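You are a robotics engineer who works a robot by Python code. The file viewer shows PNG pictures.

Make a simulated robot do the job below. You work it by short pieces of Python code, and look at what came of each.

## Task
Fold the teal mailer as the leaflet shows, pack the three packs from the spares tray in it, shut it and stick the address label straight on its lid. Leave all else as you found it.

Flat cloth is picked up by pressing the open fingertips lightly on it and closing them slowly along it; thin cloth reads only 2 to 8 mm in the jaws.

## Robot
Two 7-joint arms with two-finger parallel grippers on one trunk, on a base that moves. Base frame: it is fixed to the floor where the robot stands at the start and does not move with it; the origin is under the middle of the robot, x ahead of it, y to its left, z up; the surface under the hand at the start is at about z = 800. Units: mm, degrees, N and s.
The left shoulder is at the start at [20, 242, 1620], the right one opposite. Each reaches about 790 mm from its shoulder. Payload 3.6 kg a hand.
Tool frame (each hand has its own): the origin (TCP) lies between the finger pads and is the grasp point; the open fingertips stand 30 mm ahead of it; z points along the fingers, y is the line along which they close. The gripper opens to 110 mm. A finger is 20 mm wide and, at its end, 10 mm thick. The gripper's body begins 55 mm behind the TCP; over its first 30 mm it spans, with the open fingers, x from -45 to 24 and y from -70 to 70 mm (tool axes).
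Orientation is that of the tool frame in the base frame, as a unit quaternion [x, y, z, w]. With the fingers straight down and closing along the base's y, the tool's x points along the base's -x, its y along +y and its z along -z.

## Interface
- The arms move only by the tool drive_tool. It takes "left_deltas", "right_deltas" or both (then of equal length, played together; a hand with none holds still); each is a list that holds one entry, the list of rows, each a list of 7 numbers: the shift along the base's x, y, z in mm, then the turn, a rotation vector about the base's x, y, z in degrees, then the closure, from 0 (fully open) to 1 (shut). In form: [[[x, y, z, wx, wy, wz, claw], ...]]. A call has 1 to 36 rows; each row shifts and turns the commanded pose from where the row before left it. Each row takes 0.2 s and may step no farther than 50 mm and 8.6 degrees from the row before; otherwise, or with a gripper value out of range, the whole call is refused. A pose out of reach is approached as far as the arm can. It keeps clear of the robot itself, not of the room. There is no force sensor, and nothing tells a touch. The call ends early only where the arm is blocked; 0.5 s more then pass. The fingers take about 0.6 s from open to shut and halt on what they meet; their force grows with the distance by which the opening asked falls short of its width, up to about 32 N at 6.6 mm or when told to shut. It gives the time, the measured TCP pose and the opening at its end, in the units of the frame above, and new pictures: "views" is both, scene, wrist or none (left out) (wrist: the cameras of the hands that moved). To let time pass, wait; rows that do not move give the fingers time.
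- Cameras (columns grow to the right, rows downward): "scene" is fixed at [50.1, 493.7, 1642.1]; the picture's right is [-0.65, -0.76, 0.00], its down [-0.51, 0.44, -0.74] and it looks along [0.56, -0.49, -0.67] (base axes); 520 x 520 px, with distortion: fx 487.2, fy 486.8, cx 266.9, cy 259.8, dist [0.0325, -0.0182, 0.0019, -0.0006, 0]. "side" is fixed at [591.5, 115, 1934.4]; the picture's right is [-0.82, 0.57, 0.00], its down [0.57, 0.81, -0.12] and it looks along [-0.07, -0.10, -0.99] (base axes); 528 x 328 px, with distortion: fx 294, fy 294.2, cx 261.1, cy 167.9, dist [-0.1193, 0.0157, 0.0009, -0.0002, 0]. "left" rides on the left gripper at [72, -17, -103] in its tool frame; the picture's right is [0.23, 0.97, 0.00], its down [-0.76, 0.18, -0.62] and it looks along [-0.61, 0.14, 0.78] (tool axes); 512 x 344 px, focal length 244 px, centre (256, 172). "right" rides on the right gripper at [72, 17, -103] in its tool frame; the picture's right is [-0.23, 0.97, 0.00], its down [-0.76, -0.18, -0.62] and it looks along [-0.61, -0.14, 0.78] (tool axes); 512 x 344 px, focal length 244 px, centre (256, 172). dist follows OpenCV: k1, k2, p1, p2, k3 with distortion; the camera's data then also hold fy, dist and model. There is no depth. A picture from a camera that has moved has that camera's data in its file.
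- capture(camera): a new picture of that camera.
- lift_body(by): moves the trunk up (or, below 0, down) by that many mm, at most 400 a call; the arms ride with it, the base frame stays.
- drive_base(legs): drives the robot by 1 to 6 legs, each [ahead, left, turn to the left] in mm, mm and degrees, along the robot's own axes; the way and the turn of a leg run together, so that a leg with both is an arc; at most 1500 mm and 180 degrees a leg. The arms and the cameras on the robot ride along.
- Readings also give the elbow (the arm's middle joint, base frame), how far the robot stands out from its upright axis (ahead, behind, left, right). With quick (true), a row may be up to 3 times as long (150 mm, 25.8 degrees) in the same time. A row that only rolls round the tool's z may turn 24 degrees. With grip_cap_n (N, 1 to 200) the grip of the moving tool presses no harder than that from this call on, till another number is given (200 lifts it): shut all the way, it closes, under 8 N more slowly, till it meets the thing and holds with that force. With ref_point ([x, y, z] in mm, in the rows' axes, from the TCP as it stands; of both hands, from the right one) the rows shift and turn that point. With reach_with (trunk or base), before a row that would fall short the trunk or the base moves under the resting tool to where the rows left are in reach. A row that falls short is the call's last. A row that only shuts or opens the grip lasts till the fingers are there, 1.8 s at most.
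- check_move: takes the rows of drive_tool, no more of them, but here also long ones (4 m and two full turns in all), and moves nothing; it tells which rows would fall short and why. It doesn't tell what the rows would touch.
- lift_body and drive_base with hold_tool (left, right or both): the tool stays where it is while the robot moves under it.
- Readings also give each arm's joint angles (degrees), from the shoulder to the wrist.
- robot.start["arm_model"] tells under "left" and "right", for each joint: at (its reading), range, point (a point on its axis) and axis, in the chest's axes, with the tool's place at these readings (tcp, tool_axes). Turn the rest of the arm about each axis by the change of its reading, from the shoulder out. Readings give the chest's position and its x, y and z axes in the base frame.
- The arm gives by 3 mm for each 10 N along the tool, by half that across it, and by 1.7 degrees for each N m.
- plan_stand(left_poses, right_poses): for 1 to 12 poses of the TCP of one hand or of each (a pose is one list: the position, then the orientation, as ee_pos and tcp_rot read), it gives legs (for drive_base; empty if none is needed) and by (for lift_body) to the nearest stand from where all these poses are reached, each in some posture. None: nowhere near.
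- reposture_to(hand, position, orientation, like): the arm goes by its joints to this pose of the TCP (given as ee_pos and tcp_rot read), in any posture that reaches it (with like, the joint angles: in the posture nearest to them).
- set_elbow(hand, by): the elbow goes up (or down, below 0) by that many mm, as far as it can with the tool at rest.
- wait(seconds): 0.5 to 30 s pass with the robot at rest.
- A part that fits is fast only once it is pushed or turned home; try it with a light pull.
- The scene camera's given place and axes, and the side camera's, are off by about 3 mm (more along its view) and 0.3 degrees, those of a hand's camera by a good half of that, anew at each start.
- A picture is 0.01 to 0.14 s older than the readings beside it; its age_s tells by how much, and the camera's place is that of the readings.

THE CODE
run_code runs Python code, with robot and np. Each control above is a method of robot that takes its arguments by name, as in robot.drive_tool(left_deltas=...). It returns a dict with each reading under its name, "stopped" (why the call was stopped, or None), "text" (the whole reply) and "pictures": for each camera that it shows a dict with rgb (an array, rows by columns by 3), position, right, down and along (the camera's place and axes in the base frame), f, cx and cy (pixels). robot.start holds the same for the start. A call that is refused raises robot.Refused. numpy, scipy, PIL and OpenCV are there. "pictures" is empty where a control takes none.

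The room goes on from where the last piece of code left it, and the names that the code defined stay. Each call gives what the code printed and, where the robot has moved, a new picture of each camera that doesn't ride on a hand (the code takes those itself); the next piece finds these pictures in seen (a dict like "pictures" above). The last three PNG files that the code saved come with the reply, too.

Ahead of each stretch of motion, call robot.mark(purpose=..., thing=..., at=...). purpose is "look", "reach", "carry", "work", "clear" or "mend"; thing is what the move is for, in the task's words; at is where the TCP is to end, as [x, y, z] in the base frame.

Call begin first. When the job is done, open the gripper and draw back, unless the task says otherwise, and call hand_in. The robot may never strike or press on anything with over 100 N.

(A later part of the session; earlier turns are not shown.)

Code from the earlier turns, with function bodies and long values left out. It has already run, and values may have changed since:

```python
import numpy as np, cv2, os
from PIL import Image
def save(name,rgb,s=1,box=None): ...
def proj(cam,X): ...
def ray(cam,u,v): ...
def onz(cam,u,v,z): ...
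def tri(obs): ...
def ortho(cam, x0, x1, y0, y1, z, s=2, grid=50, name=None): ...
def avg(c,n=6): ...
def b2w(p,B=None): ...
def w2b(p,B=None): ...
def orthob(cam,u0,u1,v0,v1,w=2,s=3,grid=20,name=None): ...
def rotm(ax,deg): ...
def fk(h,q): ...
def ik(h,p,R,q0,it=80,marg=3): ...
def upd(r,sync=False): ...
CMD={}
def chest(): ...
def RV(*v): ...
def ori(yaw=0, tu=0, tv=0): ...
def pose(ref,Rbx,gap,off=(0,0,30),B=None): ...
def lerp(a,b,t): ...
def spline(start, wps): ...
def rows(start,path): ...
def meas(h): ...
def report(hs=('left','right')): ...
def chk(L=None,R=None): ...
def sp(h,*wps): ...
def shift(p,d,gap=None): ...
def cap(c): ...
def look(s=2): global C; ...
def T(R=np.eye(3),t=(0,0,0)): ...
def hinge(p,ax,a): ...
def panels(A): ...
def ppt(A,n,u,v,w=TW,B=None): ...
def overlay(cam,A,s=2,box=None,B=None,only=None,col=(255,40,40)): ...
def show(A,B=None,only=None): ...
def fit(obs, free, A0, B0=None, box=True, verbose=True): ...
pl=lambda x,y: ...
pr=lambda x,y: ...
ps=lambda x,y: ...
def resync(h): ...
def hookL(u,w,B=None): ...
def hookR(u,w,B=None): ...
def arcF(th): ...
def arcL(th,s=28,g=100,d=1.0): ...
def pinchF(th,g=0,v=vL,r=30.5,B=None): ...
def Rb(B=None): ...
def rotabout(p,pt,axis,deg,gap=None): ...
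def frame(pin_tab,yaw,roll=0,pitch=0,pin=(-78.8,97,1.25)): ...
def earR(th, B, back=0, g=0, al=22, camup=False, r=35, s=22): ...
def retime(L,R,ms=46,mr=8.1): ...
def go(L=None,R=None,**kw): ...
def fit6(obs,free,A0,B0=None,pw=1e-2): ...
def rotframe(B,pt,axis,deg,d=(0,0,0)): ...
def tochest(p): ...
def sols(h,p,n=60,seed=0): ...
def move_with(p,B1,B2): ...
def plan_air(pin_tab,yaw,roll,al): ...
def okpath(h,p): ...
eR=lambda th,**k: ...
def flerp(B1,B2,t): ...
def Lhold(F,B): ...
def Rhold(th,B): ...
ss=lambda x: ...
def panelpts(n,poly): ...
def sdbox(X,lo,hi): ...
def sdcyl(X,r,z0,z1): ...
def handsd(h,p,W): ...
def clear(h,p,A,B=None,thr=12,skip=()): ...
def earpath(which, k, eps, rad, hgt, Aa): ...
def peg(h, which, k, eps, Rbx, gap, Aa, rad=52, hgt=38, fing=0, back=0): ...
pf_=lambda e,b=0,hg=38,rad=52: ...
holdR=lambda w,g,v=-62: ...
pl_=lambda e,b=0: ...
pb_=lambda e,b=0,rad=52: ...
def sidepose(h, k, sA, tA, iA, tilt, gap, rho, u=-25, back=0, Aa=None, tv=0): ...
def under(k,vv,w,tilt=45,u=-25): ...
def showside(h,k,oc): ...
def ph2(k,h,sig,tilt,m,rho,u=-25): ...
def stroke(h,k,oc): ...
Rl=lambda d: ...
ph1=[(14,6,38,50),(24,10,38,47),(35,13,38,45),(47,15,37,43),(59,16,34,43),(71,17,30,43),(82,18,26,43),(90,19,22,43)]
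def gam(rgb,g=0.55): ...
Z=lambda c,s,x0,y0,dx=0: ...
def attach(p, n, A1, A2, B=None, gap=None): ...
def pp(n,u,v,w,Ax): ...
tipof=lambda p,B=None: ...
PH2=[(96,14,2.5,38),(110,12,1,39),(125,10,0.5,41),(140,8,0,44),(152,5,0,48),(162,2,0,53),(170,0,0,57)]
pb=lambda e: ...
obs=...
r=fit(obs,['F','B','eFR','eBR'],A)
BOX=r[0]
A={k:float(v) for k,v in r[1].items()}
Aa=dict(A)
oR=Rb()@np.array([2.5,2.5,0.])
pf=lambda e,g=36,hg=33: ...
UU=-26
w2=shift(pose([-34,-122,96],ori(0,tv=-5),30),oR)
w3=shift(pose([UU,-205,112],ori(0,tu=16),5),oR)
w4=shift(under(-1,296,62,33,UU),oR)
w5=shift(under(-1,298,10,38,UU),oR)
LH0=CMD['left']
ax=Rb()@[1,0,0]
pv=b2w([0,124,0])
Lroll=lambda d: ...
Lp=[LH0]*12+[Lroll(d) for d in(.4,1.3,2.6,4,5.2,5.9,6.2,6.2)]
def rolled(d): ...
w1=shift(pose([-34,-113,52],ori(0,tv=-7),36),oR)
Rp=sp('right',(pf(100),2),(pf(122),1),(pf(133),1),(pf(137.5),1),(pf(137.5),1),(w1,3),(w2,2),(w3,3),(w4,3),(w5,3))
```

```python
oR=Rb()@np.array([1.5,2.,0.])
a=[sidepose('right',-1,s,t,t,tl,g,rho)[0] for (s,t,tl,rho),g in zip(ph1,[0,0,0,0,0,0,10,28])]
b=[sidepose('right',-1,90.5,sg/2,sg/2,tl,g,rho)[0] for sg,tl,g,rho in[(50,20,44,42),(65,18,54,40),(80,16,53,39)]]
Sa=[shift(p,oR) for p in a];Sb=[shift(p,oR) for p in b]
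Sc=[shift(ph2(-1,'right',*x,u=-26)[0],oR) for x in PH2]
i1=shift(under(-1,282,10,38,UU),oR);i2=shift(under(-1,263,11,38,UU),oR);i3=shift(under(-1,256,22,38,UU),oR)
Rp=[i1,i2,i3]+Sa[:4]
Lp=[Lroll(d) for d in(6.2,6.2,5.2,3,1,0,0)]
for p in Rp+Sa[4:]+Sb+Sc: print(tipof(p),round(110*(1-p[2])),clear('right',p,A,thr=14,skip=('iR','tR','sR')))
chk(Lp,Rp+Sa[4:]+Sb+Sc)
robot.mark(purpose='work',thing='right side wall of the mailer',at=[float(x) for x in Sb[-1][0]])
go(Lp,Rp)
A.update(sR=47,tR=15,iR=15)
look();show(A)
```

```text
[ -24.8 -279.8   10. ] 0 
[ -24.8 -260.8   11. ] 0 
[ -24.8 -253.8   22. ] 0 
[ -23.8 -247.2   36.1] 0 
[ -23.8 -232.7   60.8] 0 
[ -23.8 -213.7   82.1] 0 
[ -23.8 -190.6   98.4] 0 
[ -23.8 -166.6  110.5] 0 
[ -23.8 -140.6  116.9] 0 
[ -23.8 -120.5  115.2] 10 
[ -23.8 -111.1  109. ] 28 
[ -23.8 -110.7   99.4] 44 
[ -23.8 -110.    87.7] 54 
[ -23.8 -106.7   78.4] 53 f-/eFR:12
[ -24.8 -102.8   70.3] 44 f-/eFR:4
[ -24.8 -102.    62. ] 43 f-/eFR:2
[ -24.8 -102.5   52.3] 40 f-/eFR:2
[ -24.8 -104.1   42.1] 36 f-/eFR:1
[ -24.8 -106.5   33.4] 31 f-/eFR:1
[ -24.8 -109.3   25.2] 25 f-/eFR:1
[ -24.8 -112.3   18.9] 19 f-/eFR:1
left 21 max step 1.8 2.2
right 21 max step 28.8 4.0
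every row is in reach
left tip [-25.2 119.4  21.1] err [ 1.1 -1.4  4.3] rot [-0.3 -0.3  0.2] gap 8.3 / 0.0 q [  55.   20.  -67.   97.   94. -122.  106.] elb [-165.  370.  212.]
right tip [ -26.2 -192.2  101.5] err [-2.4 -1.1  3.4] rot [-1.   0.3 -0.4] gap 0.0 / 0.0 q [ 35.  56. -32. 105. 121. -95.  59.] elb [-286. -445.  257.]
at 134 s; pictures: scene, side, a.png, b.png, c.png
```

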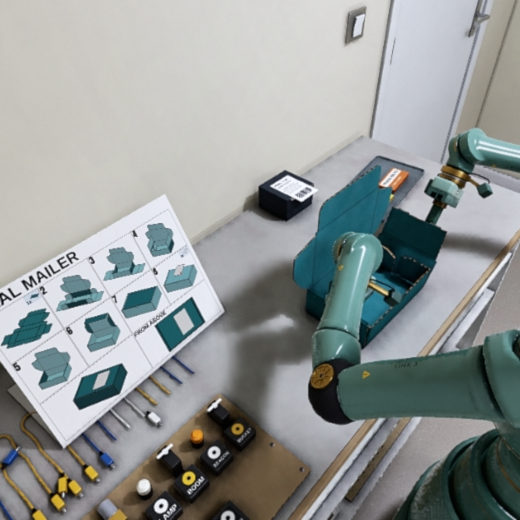

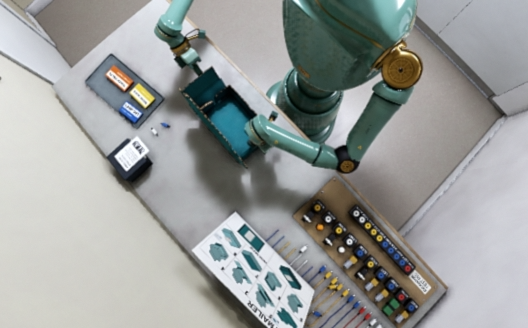

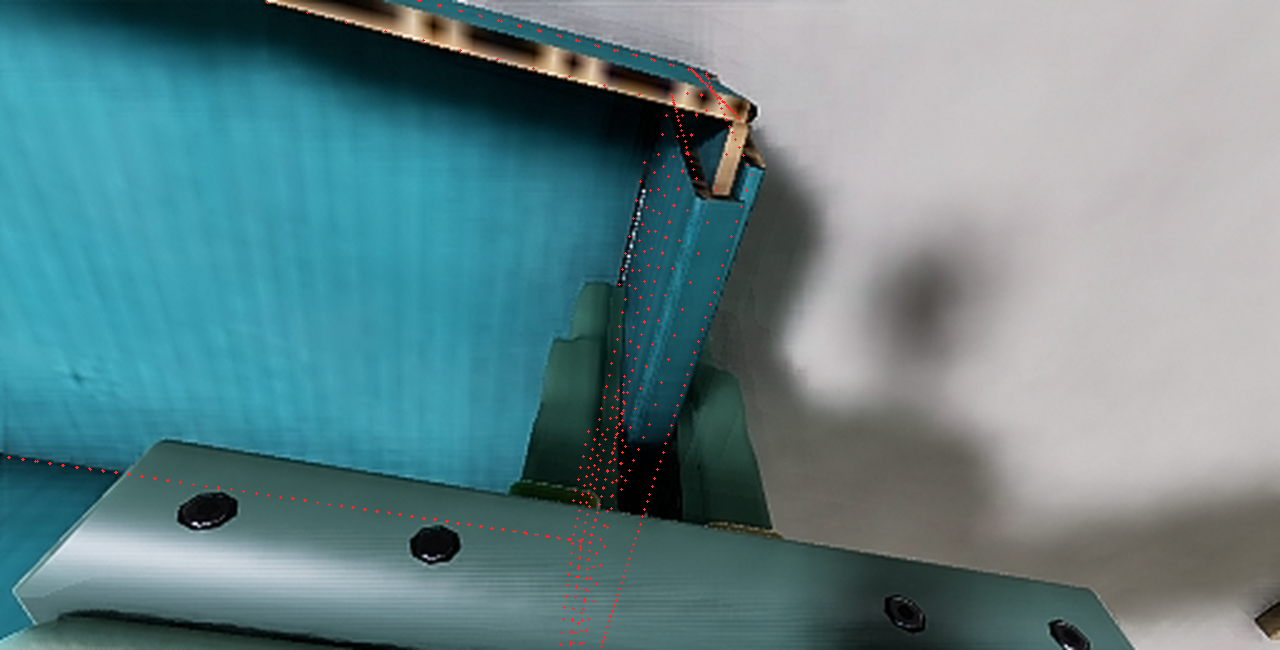

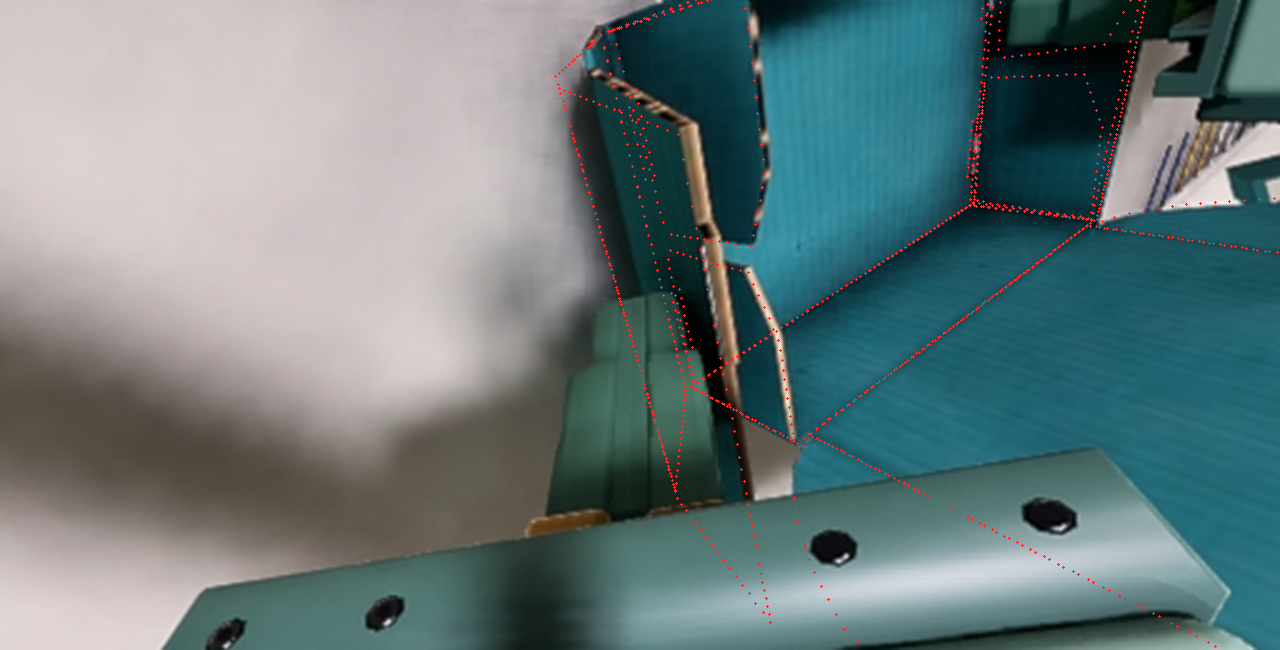

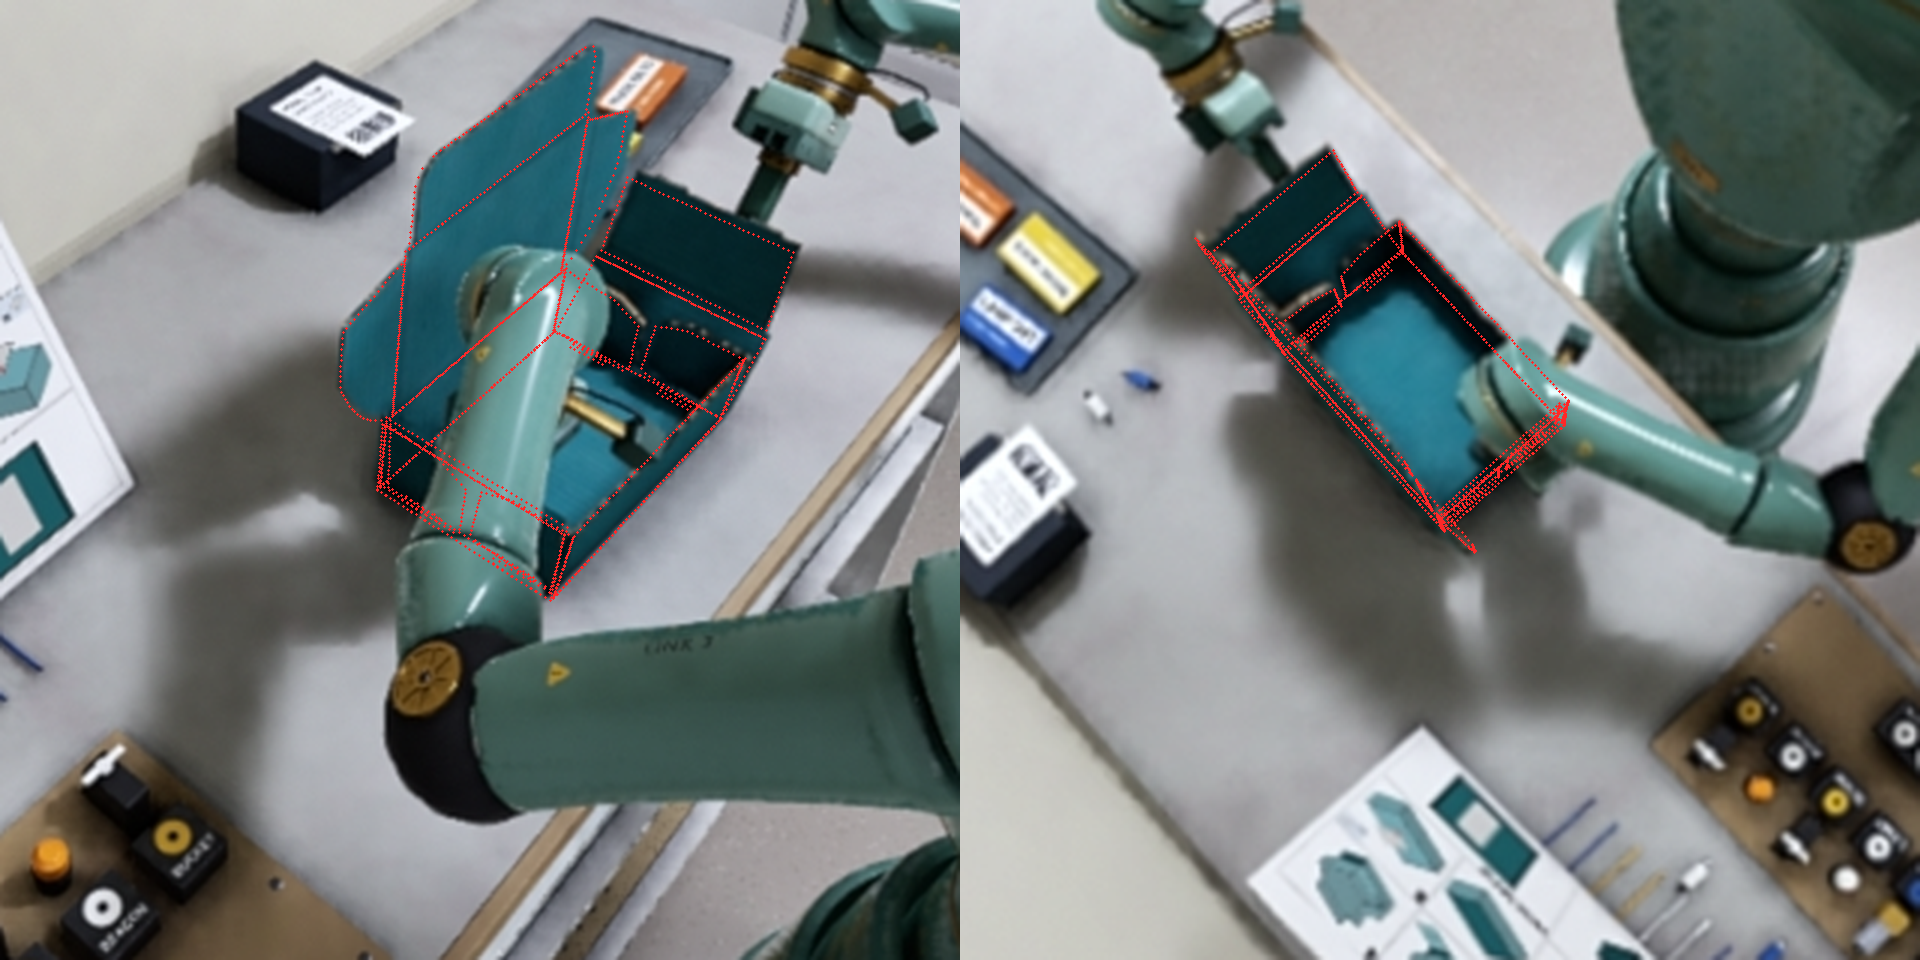

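```python
go(None,Sa[4:6])
A.update(sR=75,tR=14,iR=14)
look();show(A)
```

```text
right tip [ -25.9 -141.   117.8] err [-2.1 -0.1  1.1] rot [-0.7  0.3 -0.5] gap 0.0 / 0.0 q [  44.   50.  -40.  111.  115. -101.   77.] elb [-249. -423.  252.]
at 135 s; pictures: scene, side, a.png, b.png, c.png
```

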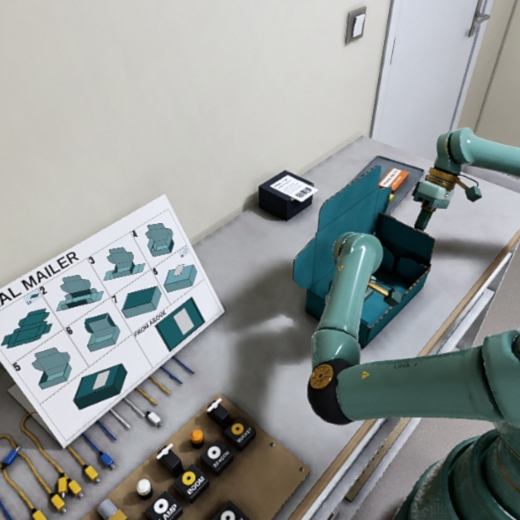

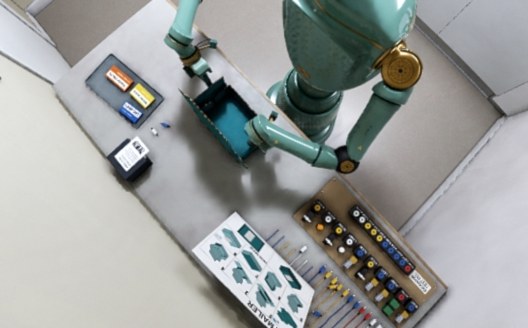

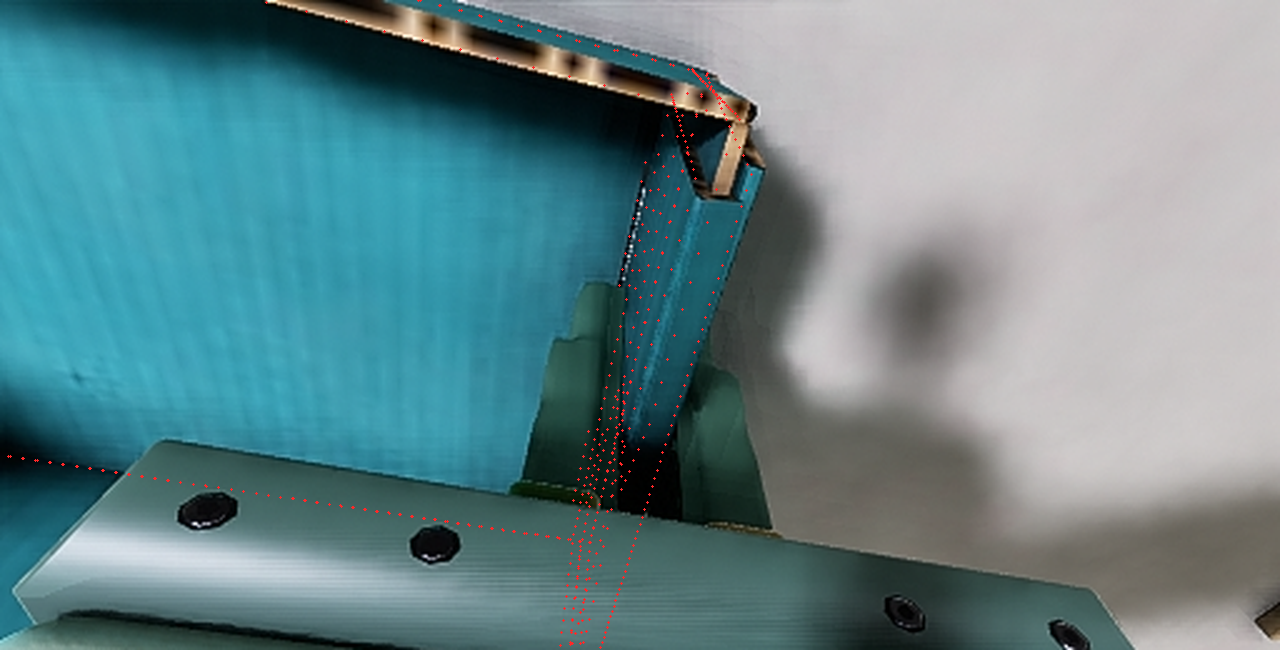

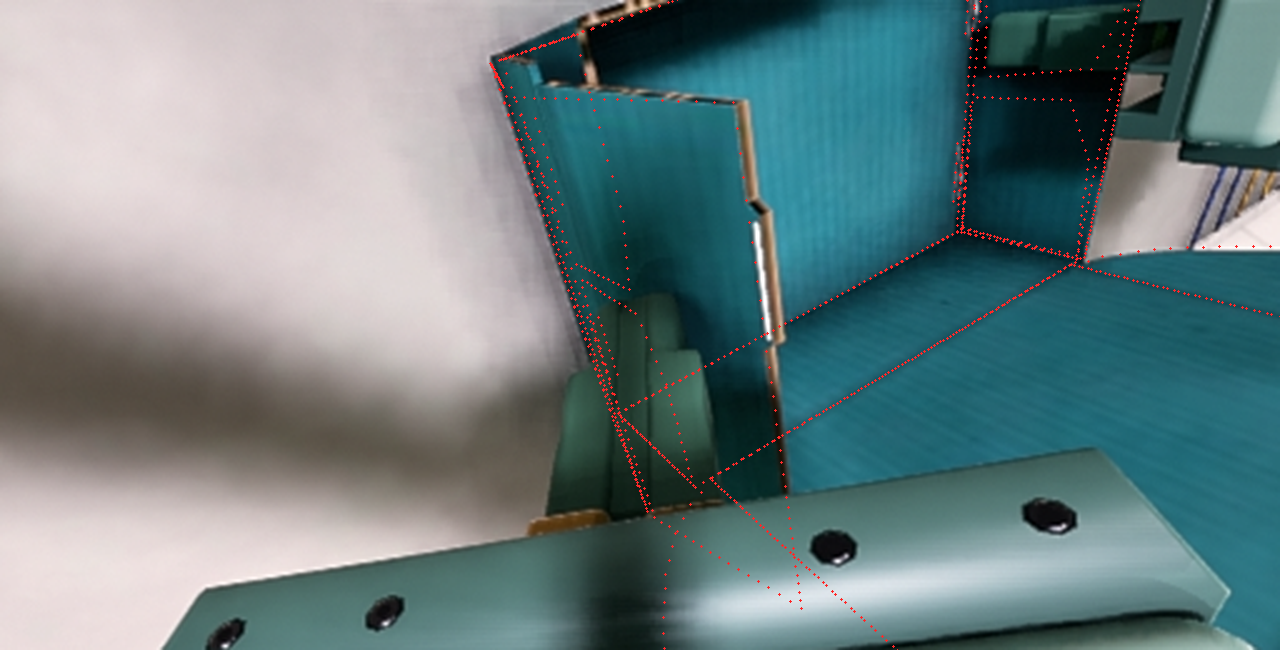

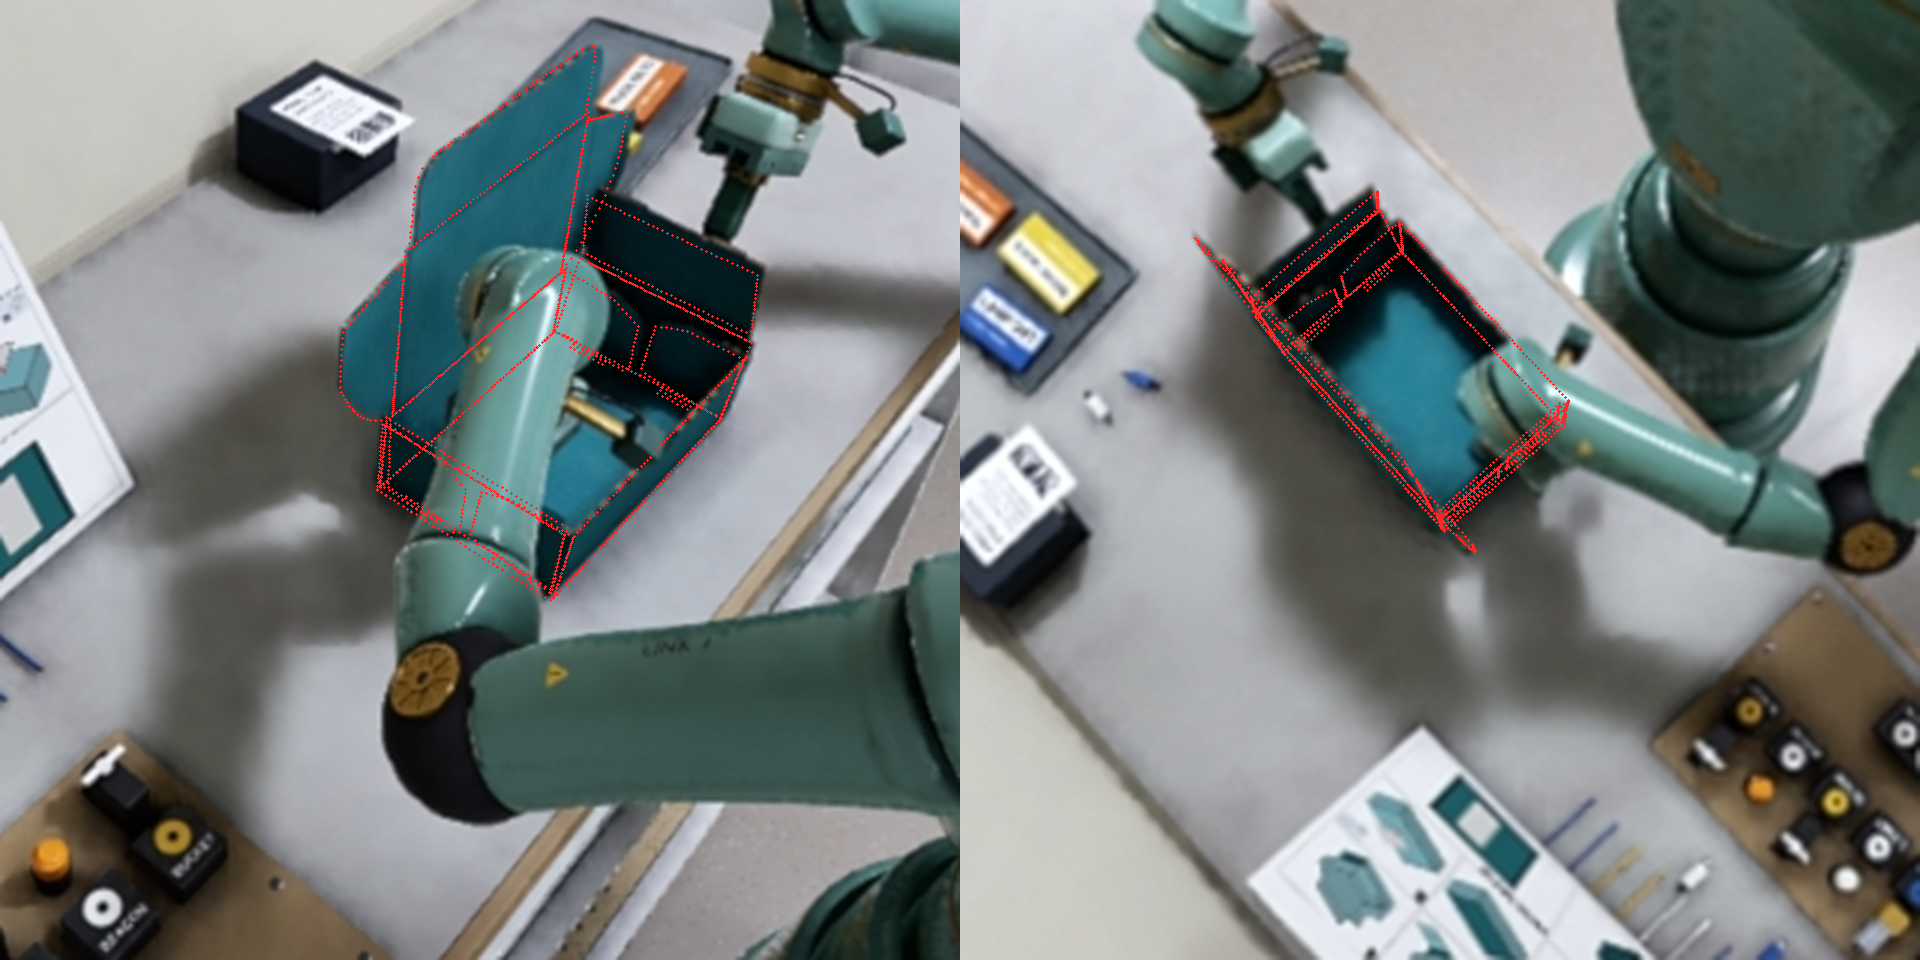

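```python
go(None,Sa[6:]+Sb+Sc[:1])
A.update(sR=90,tR=48,iR=48)
look();show(A)
```

```text
right tip [ -26.  -105.1   78.4] err [-1.4 -1.7  8.1] rot [-1.  -0.1 -0.5] gap 44.2 / 44.3 q [  53.   40.  -56.  111.  104. -112.   95.] elb [-201. -378.  246.]
at 137 s; pictures: scene, side, a.png, b.png, c.png
```

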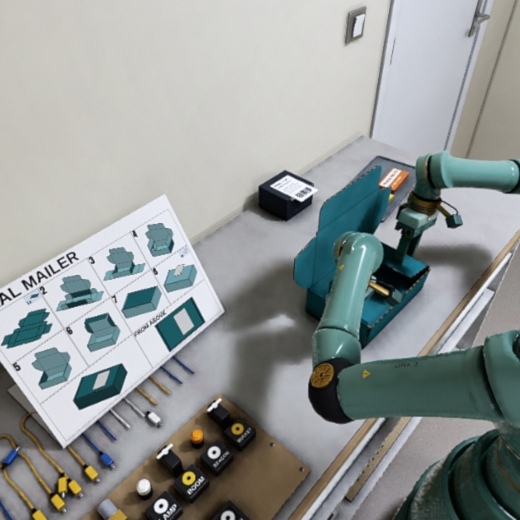

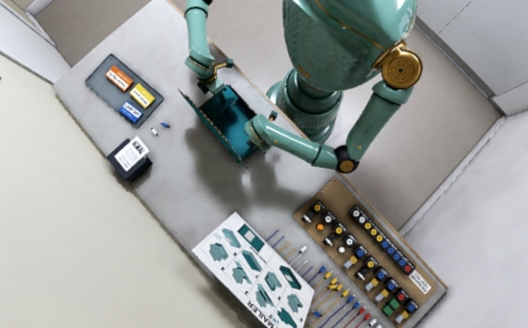

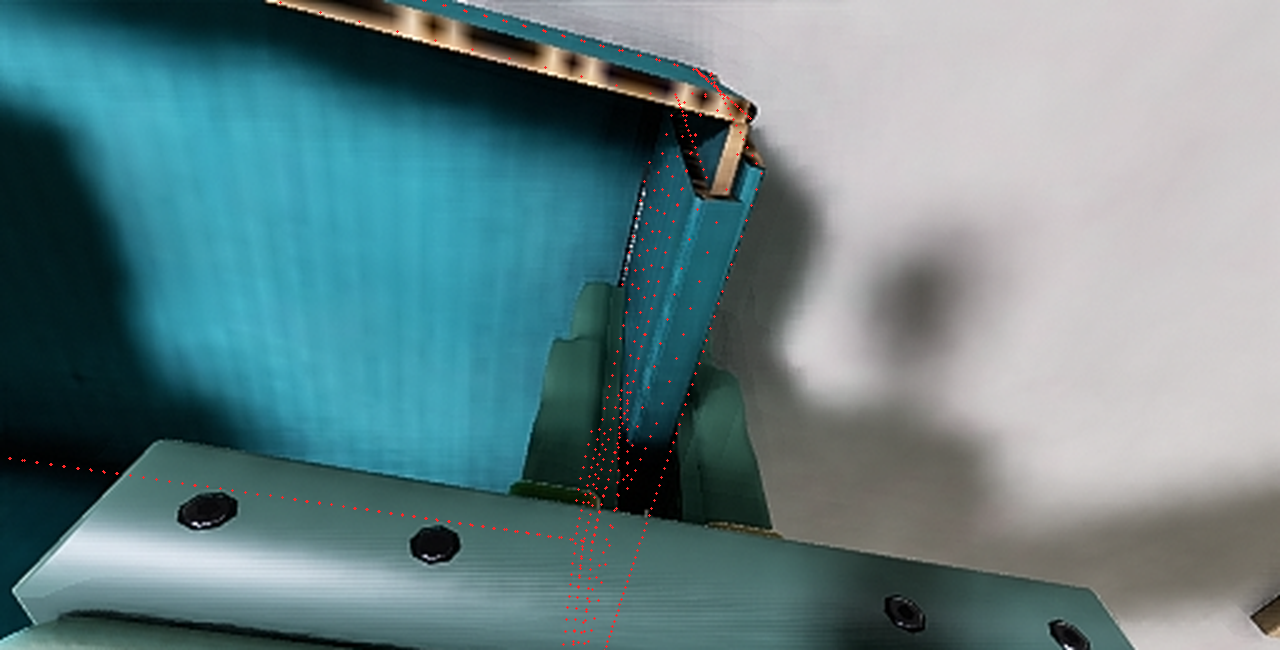

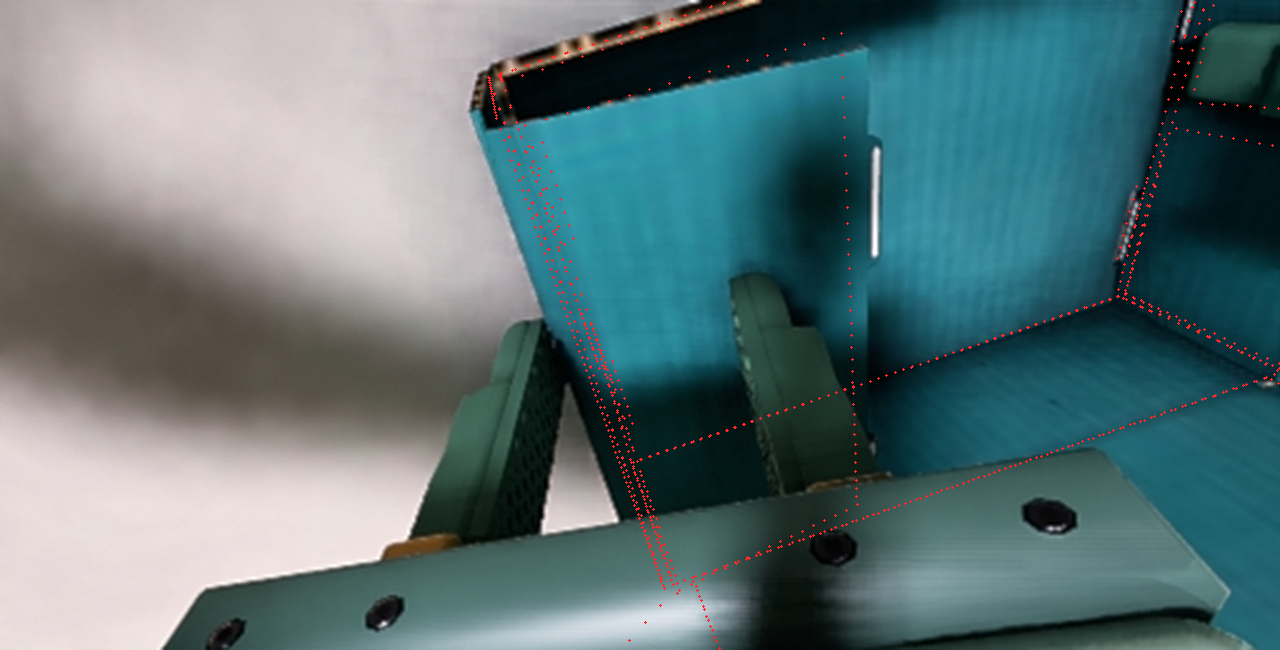

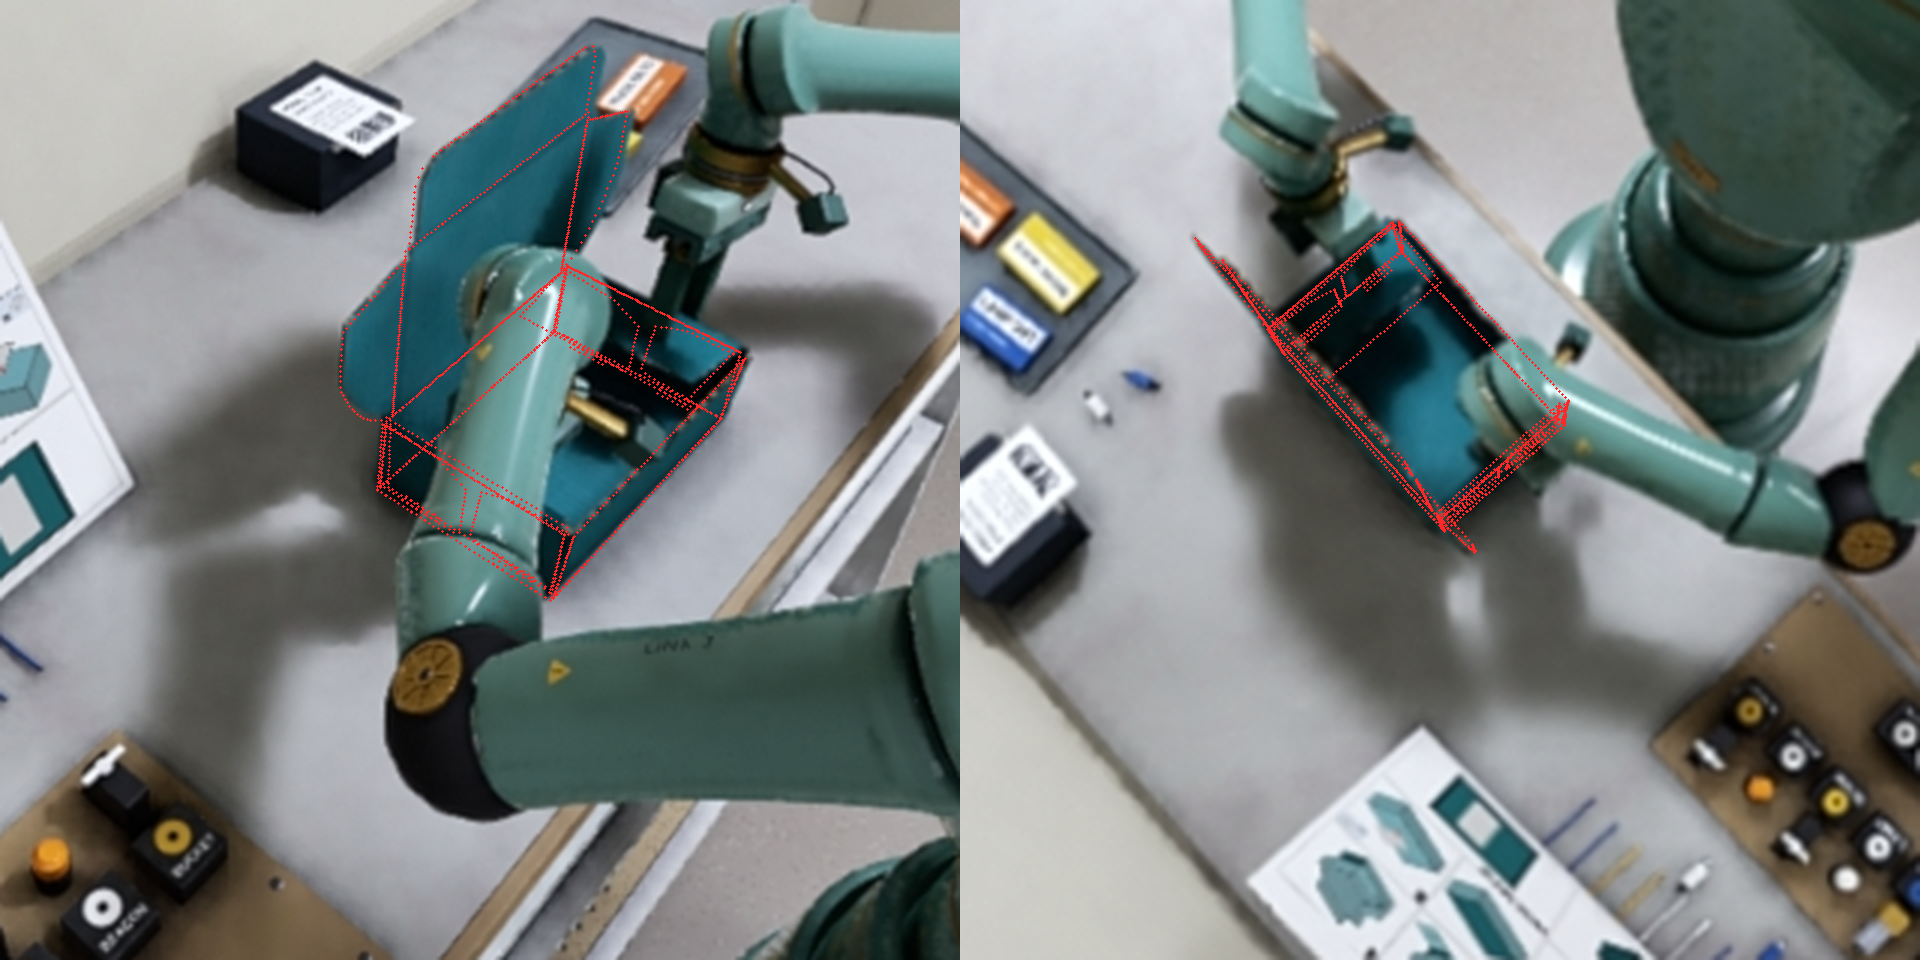

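```python
P=lambda *x:shift(ph2(-1,'right',*x,u=-26)[0],oR)
e1=shift(CMD['right'],Rb()@[0,-1,7],48);e2=shift(P(86,15,9,38),[0,0,0])
seq=[e1,e2,P(98,14,8,38),P(108,13,5,39),P(114,12,1,39.5),P(125,10,0.5,41)]
for p in seq: print(tipof(p),round(110*(1-p[2])))
robot.mark(purpose='mend',thing='right inner panel of the mailer',at=[float(x) for x in seq[2][0]])
go(None,seq[:3])
robot.mark(purpose='work',thing='right inner panel of the mailer',at=[float(x) for x in Sc[-1][0]])
m=meas('right')
if (m[0]-CMD['right'][0])[2]<5: go(None,seq[3:])
A.update(sR=90,tR=60,iR=65)
look();show(A)
```

```text
[ -24.6 -103.8   77.3] 48
[ -24.8 -106.4   75.5] 50
[ -24.8 -105.6   68.4] 50
[ -24.8 -103.9   62.4] 47
[ -24.8 -102.    59.2] 42
[ -24.8 -102.5   52.3] 40
right tip [ -24.4 -109.8   79.2] err [ 0.2 -3.6 10.9] rot [-1.1 -0.1 -0.5] gap 50.4 / 50.0 q [  52.   40.  -54.  110.  104. -113.   94.] elb [-203. -380.  244.]
at 138 s; pictures: scene, side, a.png, b.png, c.png
```

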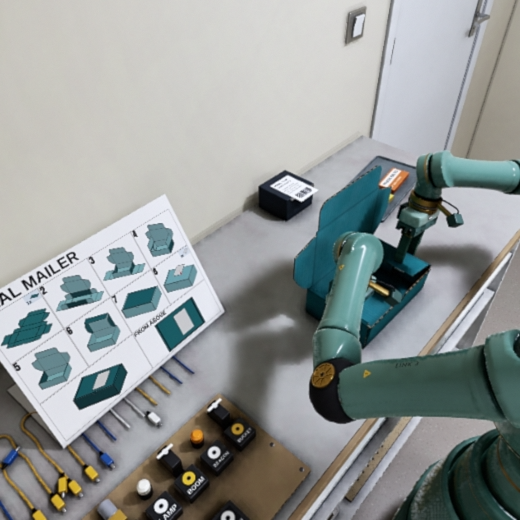

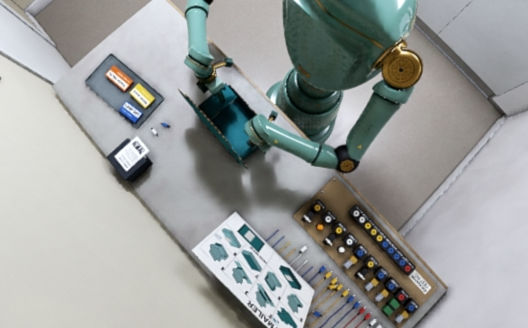

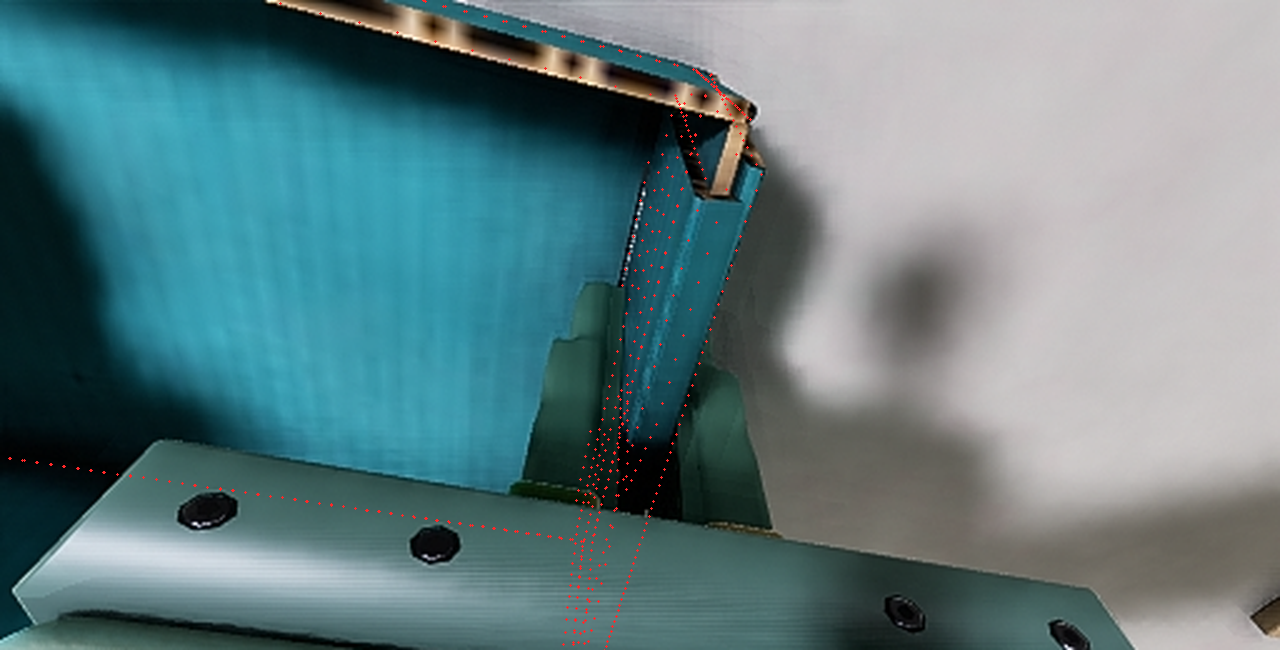

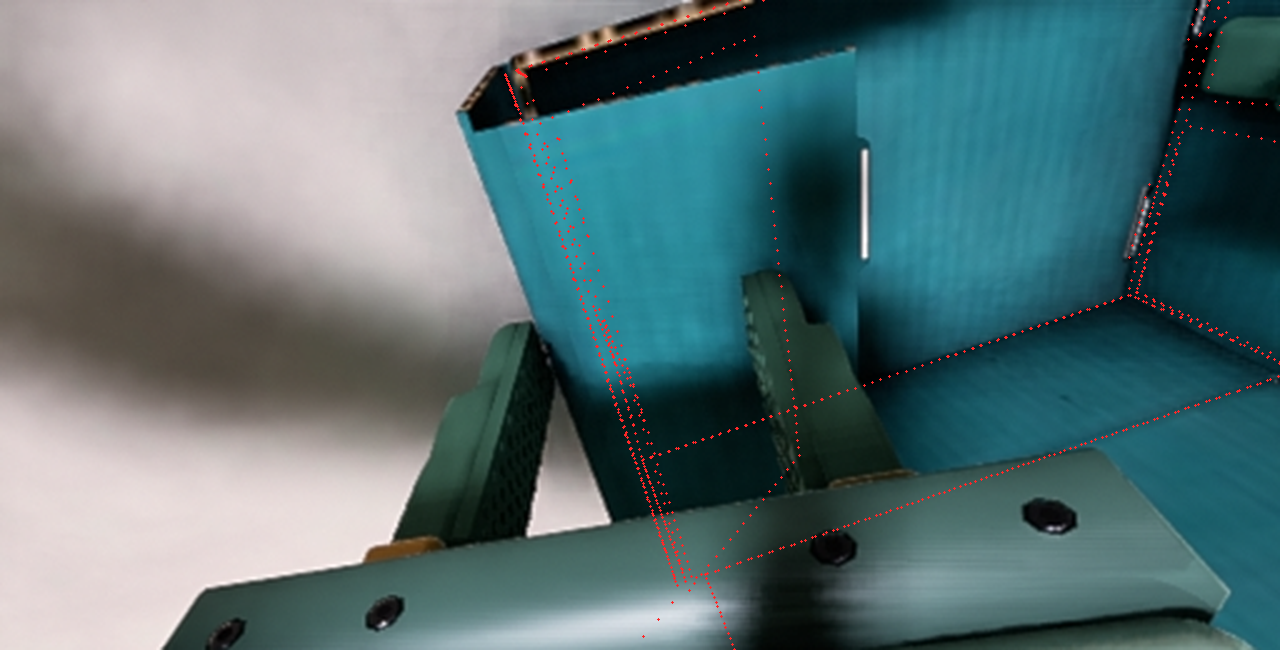

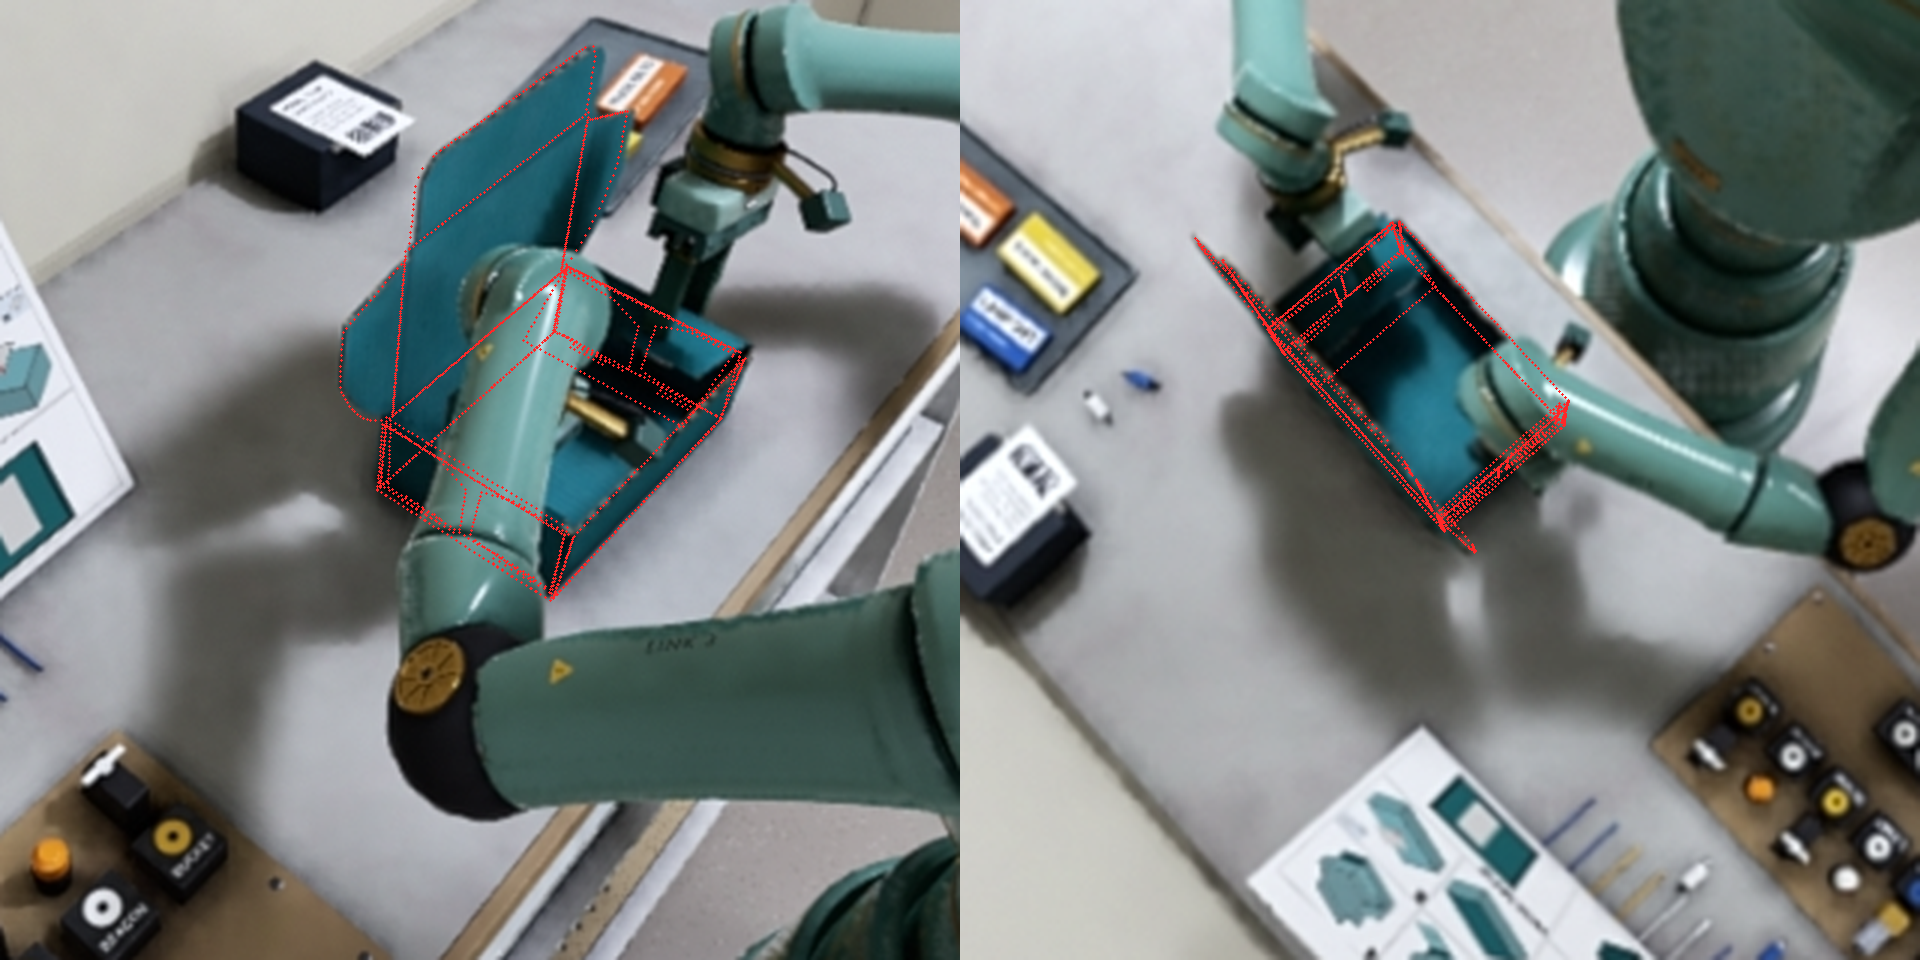

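```python
C={c:avg(c,5) for c in['left','right','scene','side']}
save('a.png',gam(C['right']['rgb']),8,(150,10,310,170))
zb=Z('right',8,150,10)
a=Image.fromarray(gam(C['scene']['rgb'])).crop((370,215,450,295)).resize((960,960),Image.LANCZOS)
b=Image.fromarray(gam(C['side']['rgb'])).crop((185,70,245,130)).resize((960,960),Image.LANCZOS)
im=Image.new('RGB',(1920,960));im.paste(a,(0,0));im.paste(b,(960,0));im.save('c.png')
obs=[(*pr(857,50),'iR',-73.5,-272.3,0),(*pr(461,113),'sR',-78.5,-195,1.25),(*pr(497,67),'sR',-78.5,-122.7,1.25),(*pr(518,68),'F',-151.3,-119.3,1.25),(*pr(472,130),'tR',-76.5,-195.5,0),(*pr(1130,297),'base',77.5,114.5),(*pr(864,152),'iR',-58,-274,0),(*pr(864,257),'iR',-26,-274,0)]
r=fit(obs,['F','sR','tR','iR'],{**A,'sR':82,'tR':50,'iR':40})
m=meas('right')
for s in(1,-1):
    print([np.round(w2b(m[0]+m[1]@[0,s*(m[2]/2+y),30]),1) for y in(0,10)])
```

```text
box in table frame [-19.1 -50.5] yaw -0.9 {'F': np.float64(85.8), 'sR': np.float64(82.1), 'tR': np.float64(46.8), 'iR': np.float64(43.2)} res mm [[-0.6, -1.6], [1.1, 1.0], [1.3, 0.4], [0.5, -0.1], [-0.9, 0.2], [-3.7, -1.0], [-0.0, -5.1], [0.4, 3.5]]
[array([-24.2, -85.2,  84.8]), array([-24.1, -75.5,  87. ])]
[array([ -24.6, -134.3,   73.5]), array([ -24.7, -144.1,   71.3])]
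at 138 s; pictures: a.png, c.png
```

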